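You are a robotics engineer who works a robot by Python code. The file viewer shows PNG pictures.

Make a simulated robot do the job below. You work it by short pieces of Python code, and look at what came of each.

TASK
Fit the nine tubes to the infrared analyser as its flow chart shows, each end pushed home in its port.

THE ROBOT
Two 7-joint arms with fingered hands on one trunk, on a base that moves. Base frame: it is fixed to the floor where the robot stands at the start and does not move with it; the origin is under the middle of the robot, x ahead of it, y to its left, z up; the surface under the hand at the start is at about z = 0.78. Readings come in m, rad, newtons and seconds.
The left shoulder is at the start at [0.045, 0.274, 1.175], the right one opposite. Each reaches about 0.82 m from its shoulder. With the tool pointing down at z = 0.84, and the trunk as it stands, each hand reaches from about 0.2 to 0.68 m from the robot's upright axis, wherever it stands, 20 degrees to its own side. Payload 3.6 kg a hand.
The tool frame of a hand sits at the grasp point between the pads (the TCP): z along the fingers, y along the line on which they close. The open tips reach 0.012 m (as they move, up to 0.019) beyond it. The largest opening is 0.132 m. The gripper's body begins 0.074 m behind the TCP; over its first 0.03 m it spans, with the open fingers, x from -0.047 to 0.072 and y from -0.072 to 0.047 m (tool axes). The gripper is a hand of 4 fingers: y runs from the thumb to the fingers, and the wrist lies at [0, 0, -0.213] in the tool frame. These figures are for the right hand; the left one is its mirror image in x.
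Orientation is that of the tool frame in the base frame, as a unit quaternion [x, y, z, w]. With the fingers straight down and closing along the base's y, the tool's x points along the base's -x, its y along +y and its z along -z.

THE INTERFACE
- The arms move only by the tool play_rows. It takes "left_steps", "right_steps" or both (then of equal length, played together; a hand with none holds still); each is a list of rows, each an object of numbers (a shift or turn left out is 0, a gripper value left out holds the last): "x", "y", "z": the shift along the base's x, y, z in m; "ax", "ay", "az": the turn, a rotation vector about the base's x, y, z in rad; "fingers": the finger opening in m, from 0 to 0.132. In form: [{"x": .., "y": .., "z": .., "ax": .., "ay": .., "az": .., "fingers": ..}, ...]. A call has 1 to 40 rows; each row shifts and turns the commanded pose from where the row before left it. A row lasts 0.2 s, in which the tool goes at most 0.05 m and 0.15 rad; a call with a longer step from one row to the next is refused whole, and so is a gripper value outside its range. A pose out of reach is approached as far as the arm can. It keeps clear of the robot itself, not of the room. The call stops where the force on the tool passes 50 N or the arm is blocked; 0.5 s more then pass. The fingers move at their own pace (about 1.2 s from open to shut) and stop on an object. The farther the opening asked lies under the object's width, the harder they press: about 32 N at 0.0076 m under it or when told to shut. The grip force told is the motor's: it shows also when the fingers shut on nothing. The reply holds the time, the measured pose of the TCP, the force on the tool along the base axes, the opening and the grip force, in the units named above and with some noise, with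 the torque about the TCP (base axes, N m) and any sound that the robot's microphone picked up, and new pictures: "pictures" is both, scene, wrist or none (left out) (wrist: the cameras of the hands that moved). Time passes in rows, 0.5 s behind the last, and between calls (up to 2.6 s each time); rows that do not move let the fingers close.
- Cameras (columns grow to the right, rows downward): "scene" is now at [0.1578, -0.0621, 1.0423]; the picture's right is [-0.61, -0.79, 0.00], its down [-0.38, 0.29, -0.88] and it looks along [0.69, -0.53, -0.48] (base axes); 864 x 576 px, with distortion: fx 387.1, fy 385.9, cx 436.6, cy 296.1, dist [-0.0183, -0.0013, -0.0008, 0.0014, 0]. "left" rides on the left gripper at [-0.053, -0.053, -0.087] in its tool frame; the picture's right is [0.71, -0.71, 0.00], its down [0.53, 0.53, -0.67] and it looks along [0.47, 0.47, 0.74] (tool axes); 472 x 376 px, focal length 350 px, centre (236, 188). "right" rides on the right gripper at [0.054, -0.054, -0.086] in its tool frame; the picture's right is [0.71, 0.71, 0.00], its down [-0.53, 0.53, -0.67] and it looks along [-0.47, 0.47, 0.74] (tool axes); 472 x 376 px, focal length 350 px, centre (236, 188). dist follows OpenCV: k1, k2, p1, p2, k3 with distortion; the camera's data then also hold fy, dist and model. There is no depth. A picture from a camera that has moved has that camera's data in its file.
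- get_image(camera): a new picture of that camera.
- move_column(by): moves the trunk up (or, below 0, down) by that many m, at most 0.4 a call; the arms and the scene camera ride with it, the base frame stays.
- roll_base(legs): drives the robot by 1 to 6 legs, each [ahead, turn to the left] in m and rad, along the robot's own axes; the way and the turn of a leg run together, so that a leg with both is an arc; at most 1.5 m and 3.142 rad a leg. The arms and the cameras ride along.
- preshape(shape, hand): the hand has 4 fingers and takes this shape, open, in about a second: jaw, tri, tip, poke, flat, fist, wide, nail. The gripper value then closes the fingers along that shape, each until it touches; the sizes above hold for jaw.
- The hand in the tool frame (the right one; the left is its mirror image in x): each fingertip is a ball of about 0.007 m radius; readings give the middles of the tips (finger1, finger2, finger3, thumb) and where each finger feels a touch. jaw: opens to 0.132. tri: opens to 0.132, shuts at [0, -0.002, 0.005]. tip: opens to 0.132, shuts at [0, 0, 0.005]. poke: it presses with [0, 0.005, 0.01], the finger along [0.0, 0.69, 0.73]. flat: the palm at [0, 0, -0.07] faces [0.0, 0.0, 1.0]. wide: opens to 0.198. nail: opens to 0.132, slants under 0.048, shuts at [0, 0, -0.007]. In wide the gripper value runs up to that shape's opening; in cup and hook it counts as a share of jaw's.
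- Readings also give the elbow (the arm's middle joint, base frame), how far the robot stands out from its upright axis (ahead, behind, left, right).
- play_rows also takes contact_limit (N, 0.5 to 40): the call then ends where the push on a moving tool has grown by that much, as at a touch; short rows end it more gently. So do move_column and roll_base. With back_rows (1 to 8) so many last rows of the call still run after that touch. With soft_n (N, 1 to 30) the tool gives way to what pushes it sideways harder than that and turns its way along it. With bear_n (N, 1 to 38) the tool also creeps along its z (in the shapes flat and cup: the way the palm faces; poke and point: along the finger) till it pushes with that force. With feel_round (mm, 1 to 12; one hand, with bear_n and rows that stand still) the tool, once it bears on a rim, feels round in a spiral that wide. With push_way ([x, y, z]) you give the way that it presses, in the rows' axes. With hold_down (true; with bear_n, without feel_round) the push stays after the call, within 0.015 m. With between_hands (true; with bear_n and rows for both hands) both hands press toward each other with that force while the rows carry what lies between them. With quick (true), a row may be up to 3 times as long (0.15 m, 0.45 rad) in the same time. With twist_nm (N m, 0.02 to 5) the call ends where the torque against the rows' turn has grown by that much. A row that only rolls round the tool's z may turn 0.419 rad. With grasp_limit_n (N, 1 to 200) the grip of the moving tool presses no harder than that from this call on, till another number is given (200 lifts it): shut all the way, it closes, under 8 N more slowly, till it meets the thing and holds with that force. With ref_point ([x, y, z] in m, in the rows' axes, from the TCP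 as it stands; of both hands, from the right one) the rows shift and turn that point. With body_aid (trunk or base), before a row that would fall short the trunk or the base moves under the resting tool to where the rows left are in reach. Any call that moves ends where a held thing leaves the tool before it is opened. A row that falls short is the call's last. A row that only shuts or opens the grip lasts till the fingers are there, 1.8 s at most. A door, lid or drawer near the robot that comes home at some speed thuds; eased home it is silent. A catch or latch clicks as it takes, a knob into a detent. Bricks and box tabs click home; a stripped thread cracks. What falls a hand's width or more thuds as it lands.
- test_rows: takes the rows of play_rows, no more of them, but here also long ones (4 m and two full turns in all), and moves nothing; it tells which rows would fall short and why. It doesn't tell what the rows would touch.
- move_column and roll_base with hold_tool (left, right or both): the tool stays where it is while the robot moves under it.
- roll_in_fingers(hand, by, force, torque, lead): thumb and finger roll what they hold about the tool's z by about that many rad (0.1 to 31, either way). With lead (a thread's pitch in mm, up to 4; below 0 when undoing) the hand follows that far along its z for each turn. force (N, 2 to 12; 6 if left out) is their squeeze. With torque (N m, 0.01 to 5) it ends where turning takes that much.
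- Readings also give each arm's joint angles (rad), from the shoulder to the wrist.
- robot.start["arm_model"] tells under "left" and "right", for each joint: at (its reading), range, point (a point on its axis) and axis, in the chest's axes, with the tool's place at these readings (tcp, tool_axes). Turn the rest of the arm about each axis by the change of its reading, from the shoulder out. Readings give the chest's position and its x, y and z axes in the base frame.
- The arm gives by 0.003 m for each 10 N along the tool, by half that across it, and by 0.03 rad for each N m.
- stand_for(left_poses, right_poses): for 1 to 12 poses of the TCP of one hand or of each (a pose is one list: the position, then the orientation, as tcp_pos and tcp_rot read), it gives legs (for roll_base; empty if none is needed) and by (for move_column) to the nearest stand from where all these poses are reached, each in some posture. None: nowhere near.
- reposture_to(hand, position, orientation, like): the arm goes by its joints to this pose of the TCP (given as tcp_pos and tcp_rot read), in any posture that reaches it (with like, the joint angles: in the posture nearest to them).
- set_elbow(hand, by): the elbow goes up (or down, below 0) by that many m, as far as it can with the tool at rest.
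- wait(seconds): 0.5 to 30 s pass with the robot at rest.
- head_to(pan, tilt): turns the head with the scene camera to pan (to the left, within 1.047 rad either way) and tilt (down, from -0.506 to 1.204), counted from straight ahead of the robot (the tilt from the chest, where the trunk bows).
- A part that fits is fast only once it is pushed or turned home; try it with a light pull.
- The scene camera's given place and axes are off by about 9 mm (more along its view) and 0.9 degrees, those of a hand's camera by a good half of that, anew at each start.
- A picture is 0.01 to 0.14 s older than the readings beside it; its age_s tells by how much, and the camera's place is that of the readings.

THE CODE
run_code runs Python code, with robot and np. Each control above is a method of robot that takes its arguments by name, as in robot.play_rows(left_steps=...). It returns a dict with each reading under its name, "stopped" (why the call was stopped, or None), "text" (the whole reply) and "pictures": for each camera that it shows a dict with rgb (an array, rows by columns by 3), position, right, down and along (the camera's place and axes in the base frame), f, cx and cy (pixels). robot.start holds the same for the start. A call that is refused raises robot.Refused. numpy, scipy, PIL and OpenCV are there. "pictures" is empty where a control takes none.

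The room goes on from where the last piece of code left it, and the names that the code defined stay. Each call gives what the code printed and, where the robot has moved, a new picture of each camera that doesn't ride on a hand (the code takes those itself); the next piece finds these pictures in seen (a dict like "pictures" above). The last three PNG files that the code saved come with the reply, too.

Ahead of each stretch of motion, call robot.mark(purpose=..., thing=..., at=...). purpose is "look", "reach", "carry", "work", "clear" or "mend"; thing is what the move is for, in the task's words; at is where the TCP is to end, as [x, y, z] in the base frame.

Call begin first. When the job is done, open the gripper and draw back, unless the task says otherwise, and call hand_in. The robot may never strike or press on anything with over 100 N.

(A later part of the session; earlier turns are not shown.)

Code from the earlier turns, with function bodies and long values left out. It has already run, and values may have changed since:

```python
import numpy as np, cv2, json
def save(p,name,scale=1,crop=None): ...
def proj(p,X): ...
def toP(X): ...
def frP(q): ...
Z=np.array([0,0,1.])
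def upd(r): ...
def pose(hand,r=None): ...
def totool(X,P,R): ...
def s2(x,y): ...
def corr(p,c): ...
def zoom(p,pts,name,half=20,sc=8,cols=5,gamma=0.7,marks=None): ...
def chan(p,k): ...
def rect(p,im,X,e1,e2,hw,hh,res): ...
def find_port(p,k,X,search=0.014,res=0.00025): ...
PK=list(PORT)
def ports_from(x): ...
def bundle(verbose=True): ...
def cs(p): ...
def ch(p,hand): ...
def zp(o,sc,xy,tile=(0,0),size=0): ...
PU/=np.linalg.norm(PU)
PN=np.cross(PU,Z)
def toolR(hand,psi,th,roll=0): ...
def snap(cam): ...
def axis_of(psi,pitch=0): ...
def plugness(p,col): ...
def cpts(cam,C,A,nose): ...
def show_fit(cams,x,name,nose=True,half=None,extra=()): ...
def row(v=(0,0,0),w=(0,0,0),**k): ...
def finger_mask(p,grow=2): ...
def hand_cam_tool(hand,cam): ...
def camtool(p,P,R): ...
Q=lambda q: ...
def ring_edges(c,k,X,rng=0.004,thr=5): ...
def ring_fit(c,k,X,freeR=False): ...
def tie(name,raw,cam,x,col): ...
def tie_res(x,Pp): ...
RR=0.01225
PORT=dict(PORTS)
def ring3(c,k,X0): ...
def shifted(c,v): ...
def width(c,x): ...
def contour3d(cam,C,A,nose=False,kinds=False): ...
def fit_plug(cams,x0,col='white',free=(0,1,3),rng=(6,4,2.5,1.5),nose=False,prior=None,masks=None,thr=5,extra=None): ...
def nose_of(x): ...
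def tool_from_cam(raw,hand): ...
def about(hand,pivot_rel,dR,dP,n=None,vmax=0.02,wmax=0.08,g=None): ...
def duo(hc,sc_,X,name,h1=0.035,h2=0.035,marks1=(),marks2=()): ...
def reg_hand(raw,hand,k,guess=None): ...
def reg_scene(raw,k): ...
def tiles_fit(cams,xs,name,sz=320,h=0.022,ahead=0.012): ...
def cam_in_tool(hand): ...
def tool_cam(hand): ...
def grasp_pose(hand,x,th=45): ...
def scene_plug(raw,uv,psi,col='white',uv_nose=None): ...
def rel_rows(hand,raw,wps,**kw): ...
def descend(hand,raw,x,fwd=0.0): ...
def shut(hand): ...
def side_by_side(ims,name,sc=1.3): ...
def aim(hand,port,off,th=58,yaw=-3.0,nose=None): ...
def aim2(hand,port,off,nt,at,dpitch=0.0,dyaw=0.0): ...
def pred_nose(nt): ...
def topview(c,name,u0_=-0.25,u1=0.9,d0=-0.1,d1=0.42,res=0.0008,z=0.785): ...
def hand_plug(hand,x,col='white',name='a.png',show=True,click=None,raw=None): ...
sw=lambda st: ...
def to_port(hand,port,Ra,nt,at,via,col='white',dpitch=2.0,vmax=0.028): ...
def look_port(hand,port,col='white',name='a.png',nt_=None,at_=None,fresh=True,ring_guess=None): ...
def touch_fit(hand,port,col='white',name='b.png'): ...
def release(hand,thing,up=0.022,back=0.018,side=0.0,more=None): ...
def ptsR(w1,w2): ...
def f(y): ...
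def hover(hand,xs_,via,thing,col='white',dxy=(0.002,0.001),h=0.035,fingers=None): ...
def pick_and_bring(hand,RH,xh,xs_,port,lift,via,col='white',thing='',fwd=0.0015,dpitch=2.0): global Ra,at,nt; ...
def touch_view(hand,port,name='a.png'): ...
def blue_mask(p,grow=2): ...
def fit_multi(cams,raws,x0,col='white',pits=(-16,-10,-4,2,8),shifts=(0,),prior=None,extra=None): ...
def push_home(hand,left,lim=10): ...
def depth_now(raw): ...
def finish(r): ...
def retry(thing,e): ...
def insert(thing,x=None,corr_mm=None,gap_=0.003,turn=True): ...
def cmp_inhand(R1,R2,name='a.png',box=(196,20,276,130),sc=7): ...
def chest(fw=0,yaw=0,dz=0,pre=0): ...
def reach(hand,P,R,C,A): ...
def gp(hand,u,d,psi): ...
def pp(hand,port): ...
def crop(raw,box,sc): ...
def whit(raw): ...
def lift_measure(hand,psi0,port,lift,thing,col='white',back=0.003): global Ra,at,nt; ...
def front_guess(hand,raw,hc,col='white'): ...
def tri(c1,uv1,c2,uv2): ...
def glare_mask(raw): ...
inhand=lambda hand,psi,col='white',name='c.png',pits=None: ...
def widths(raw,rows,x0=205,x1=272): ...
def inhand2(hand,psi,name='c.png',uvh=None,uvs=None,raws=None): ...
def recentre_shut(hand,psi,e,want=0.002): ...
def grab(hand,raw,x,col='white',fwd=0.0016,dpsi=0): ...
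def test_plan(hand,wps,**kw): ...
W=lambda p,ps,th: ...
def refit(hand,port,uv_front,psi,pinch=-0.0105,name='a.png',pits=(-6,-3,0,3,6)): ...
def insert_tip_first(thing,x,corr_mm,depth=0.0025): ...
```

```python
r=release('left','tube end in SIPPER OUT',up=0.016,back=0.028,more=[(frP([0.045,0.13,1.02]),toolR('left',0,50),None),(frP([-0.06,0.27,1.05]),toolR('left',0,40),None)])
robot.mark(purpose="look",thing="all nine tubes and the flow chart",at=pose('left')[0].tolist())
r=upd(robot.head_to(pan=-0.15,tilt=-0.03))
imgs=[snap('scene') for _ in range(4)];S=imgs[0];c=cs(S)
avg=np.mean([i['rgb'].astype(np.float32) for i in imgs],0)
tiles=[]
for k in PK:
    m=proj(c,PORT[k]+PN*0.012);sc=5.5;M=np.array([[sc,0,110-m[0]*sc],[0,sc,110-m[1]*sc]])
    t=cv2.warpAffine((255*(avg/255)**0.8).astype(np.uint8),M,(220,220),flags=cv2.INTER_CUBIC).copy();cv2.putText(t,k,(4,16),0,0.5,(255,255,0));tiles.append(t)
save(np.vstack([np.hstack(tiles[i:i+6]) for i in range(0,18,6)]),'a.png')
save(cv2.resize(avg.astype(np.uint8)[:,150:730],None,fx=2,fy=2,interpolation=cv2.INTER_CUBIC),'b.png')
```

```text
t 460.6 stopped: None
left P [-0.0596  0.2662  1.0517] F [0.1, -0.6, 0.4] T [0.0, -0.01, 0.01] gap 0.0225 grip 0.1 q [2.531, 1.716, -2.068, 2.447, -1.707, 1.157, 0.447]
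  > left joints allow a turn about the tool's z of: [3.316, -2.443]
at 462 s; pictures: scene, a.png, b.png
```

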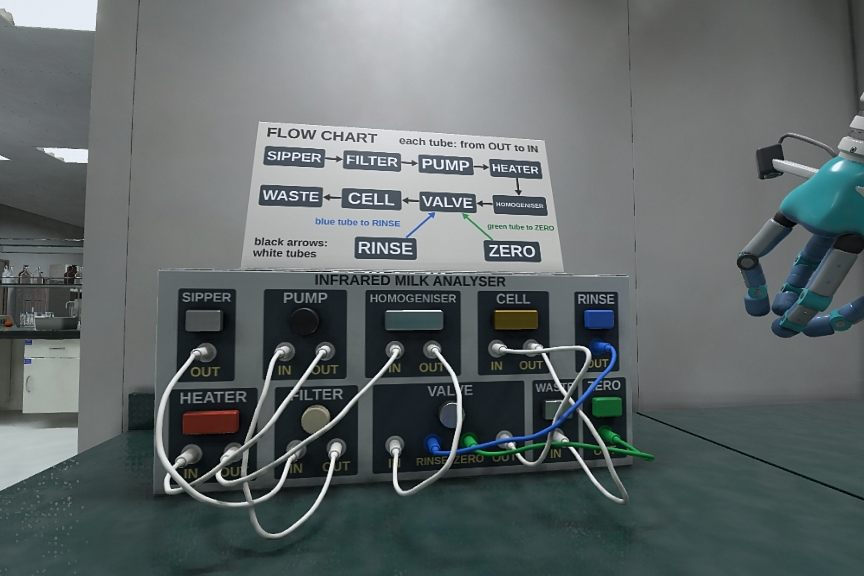

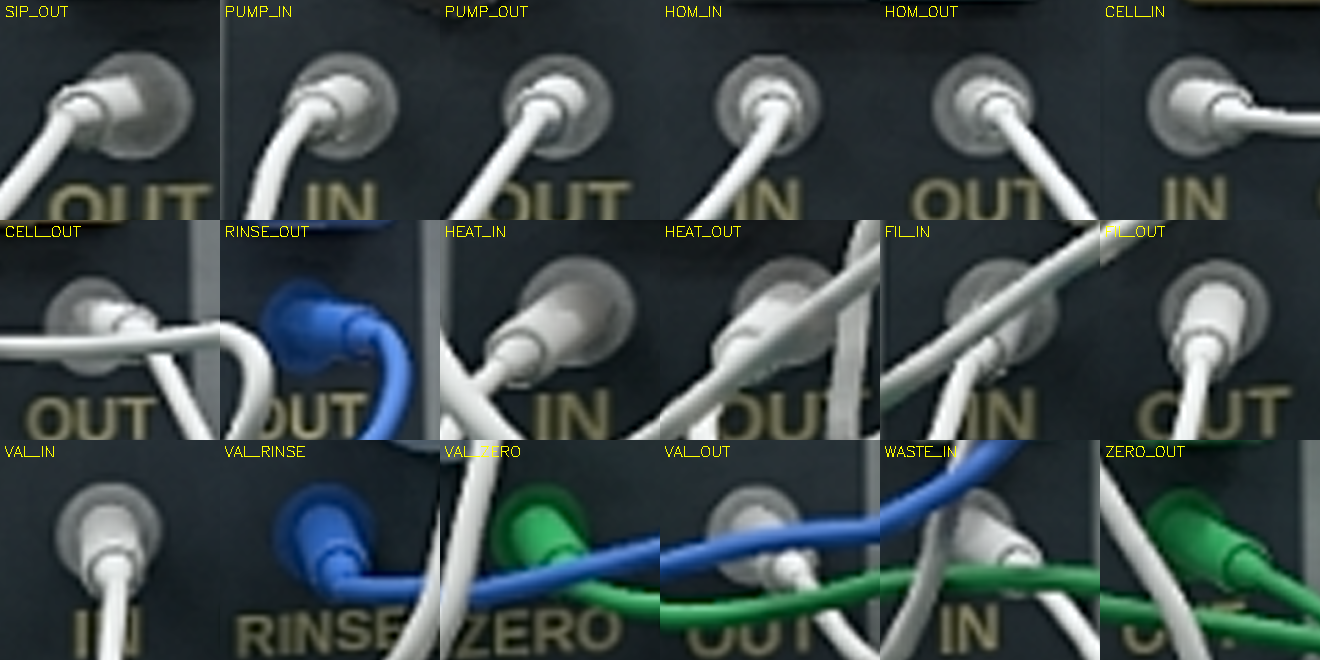

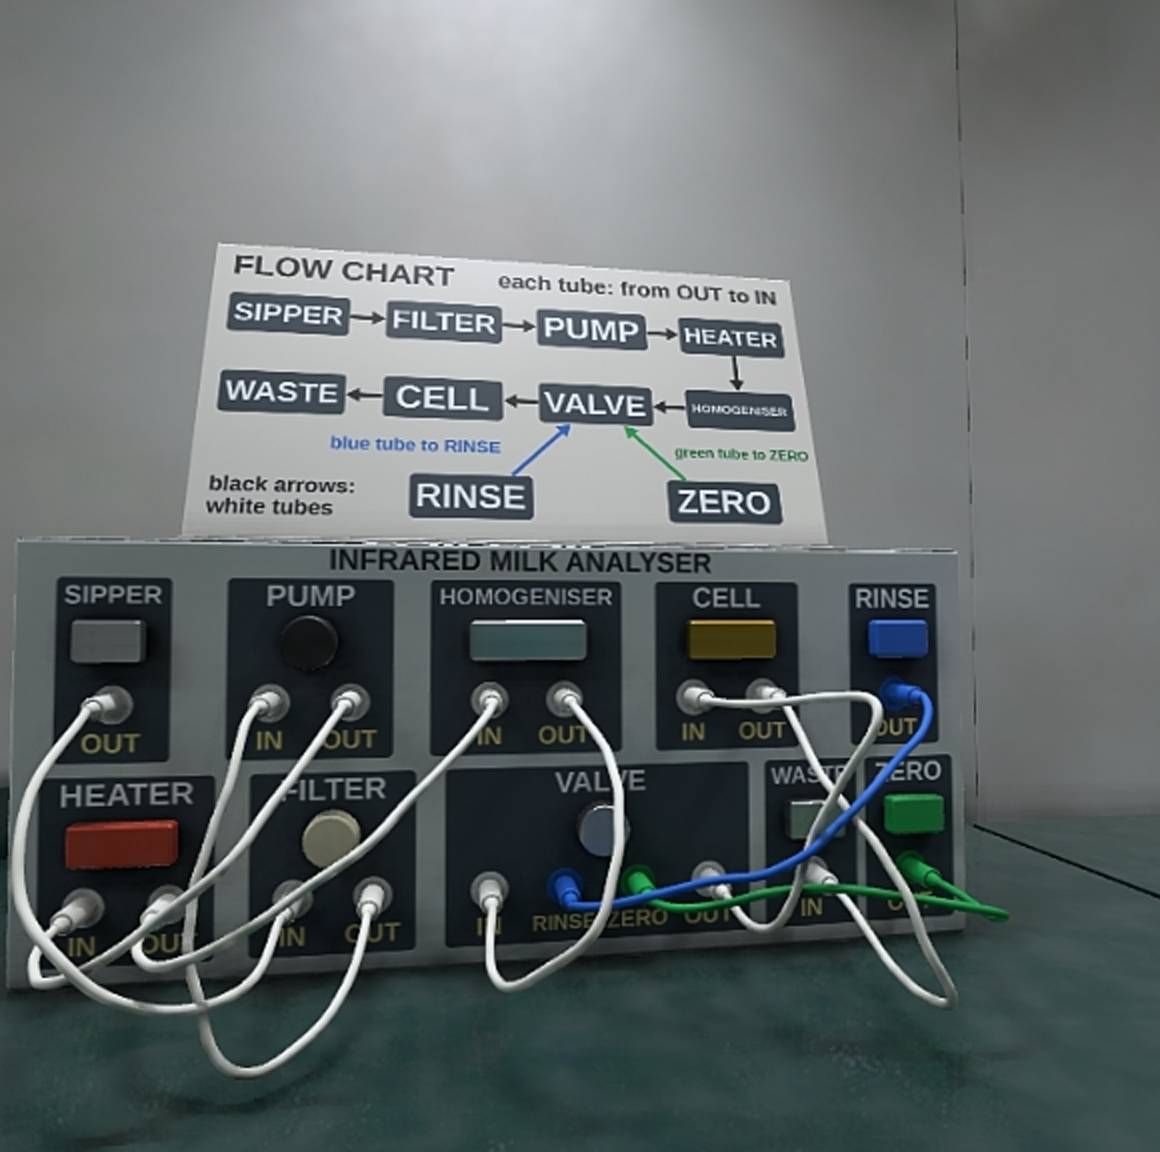

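```python
tiles=[];im=(255*(avg/255)**0.8).astype(np.uint8)
for k in PK:
    m=proj(c,PORT[k]+PN*0.012);sc=7.5;M=np.array([[sc,0,120-m[0]*sc],[0,sc,120-m[1]*sc]])
    t=cv2.warpAffine(im,M,(240,240),flags=cv2.INTER_CUBIC).copy();cv2.putText(t,k,(4,16),0,0.5,(255,255,0))
    an=np.linspace(0,2*np.pi,20,endpoint=False)
    for dd,rr_,colr in((0,RR,(255,255,0)),(0.026,0.0068,(255,0,0))):
        for q in proj(c,PORT[k]+PN*dd+rr_*(np.outer(np.cos(an),PU)+np.outer(np.sin(an),Z))): cv2.circle(t,tuple(np.round((q-m)*sc+120).astype(int).tolist()),1,colr,-1)
    tiles.append(t)
save(np.vstack([np.hstack(tiles[i:i+6]) for i in range(0,18,6)]),'a.png')
```

```text
at 462 s; pictures: a.png
```

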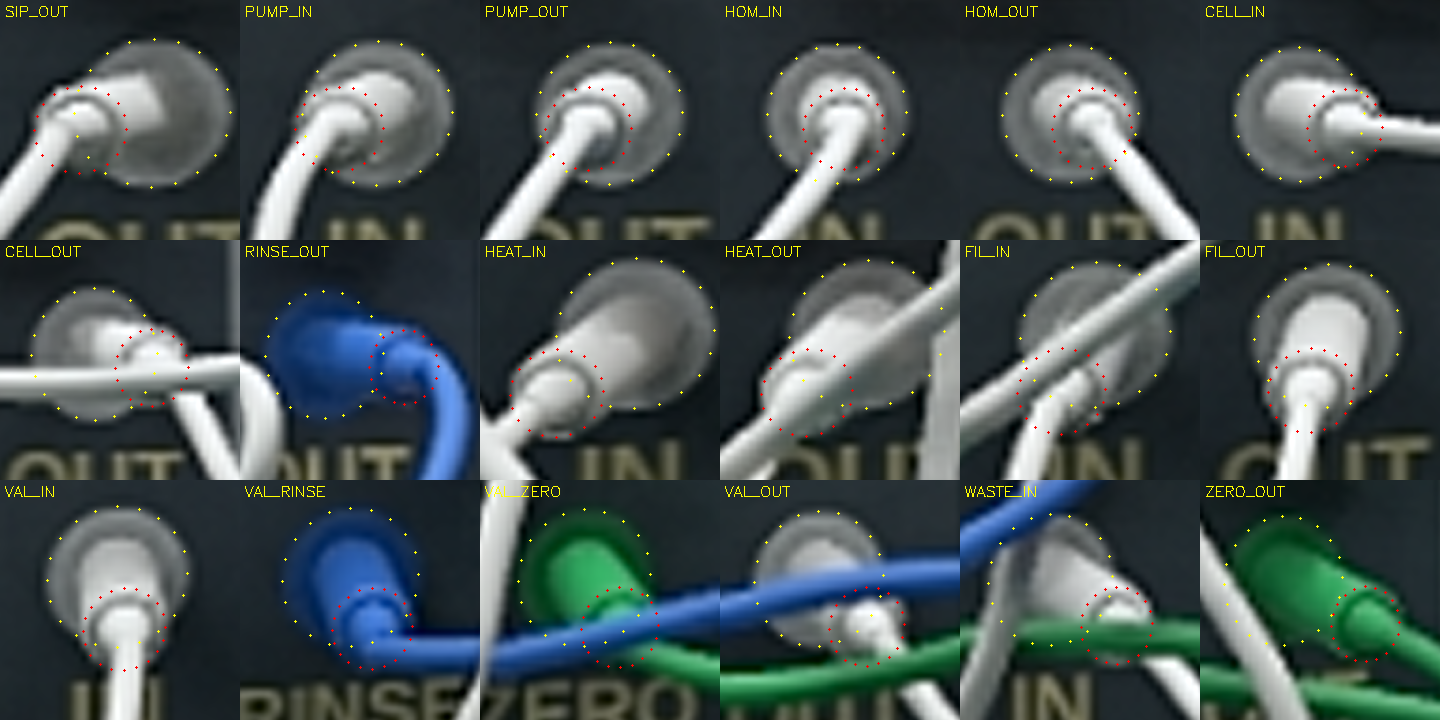

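Request:
hand_in()

```text
Handed in.
```

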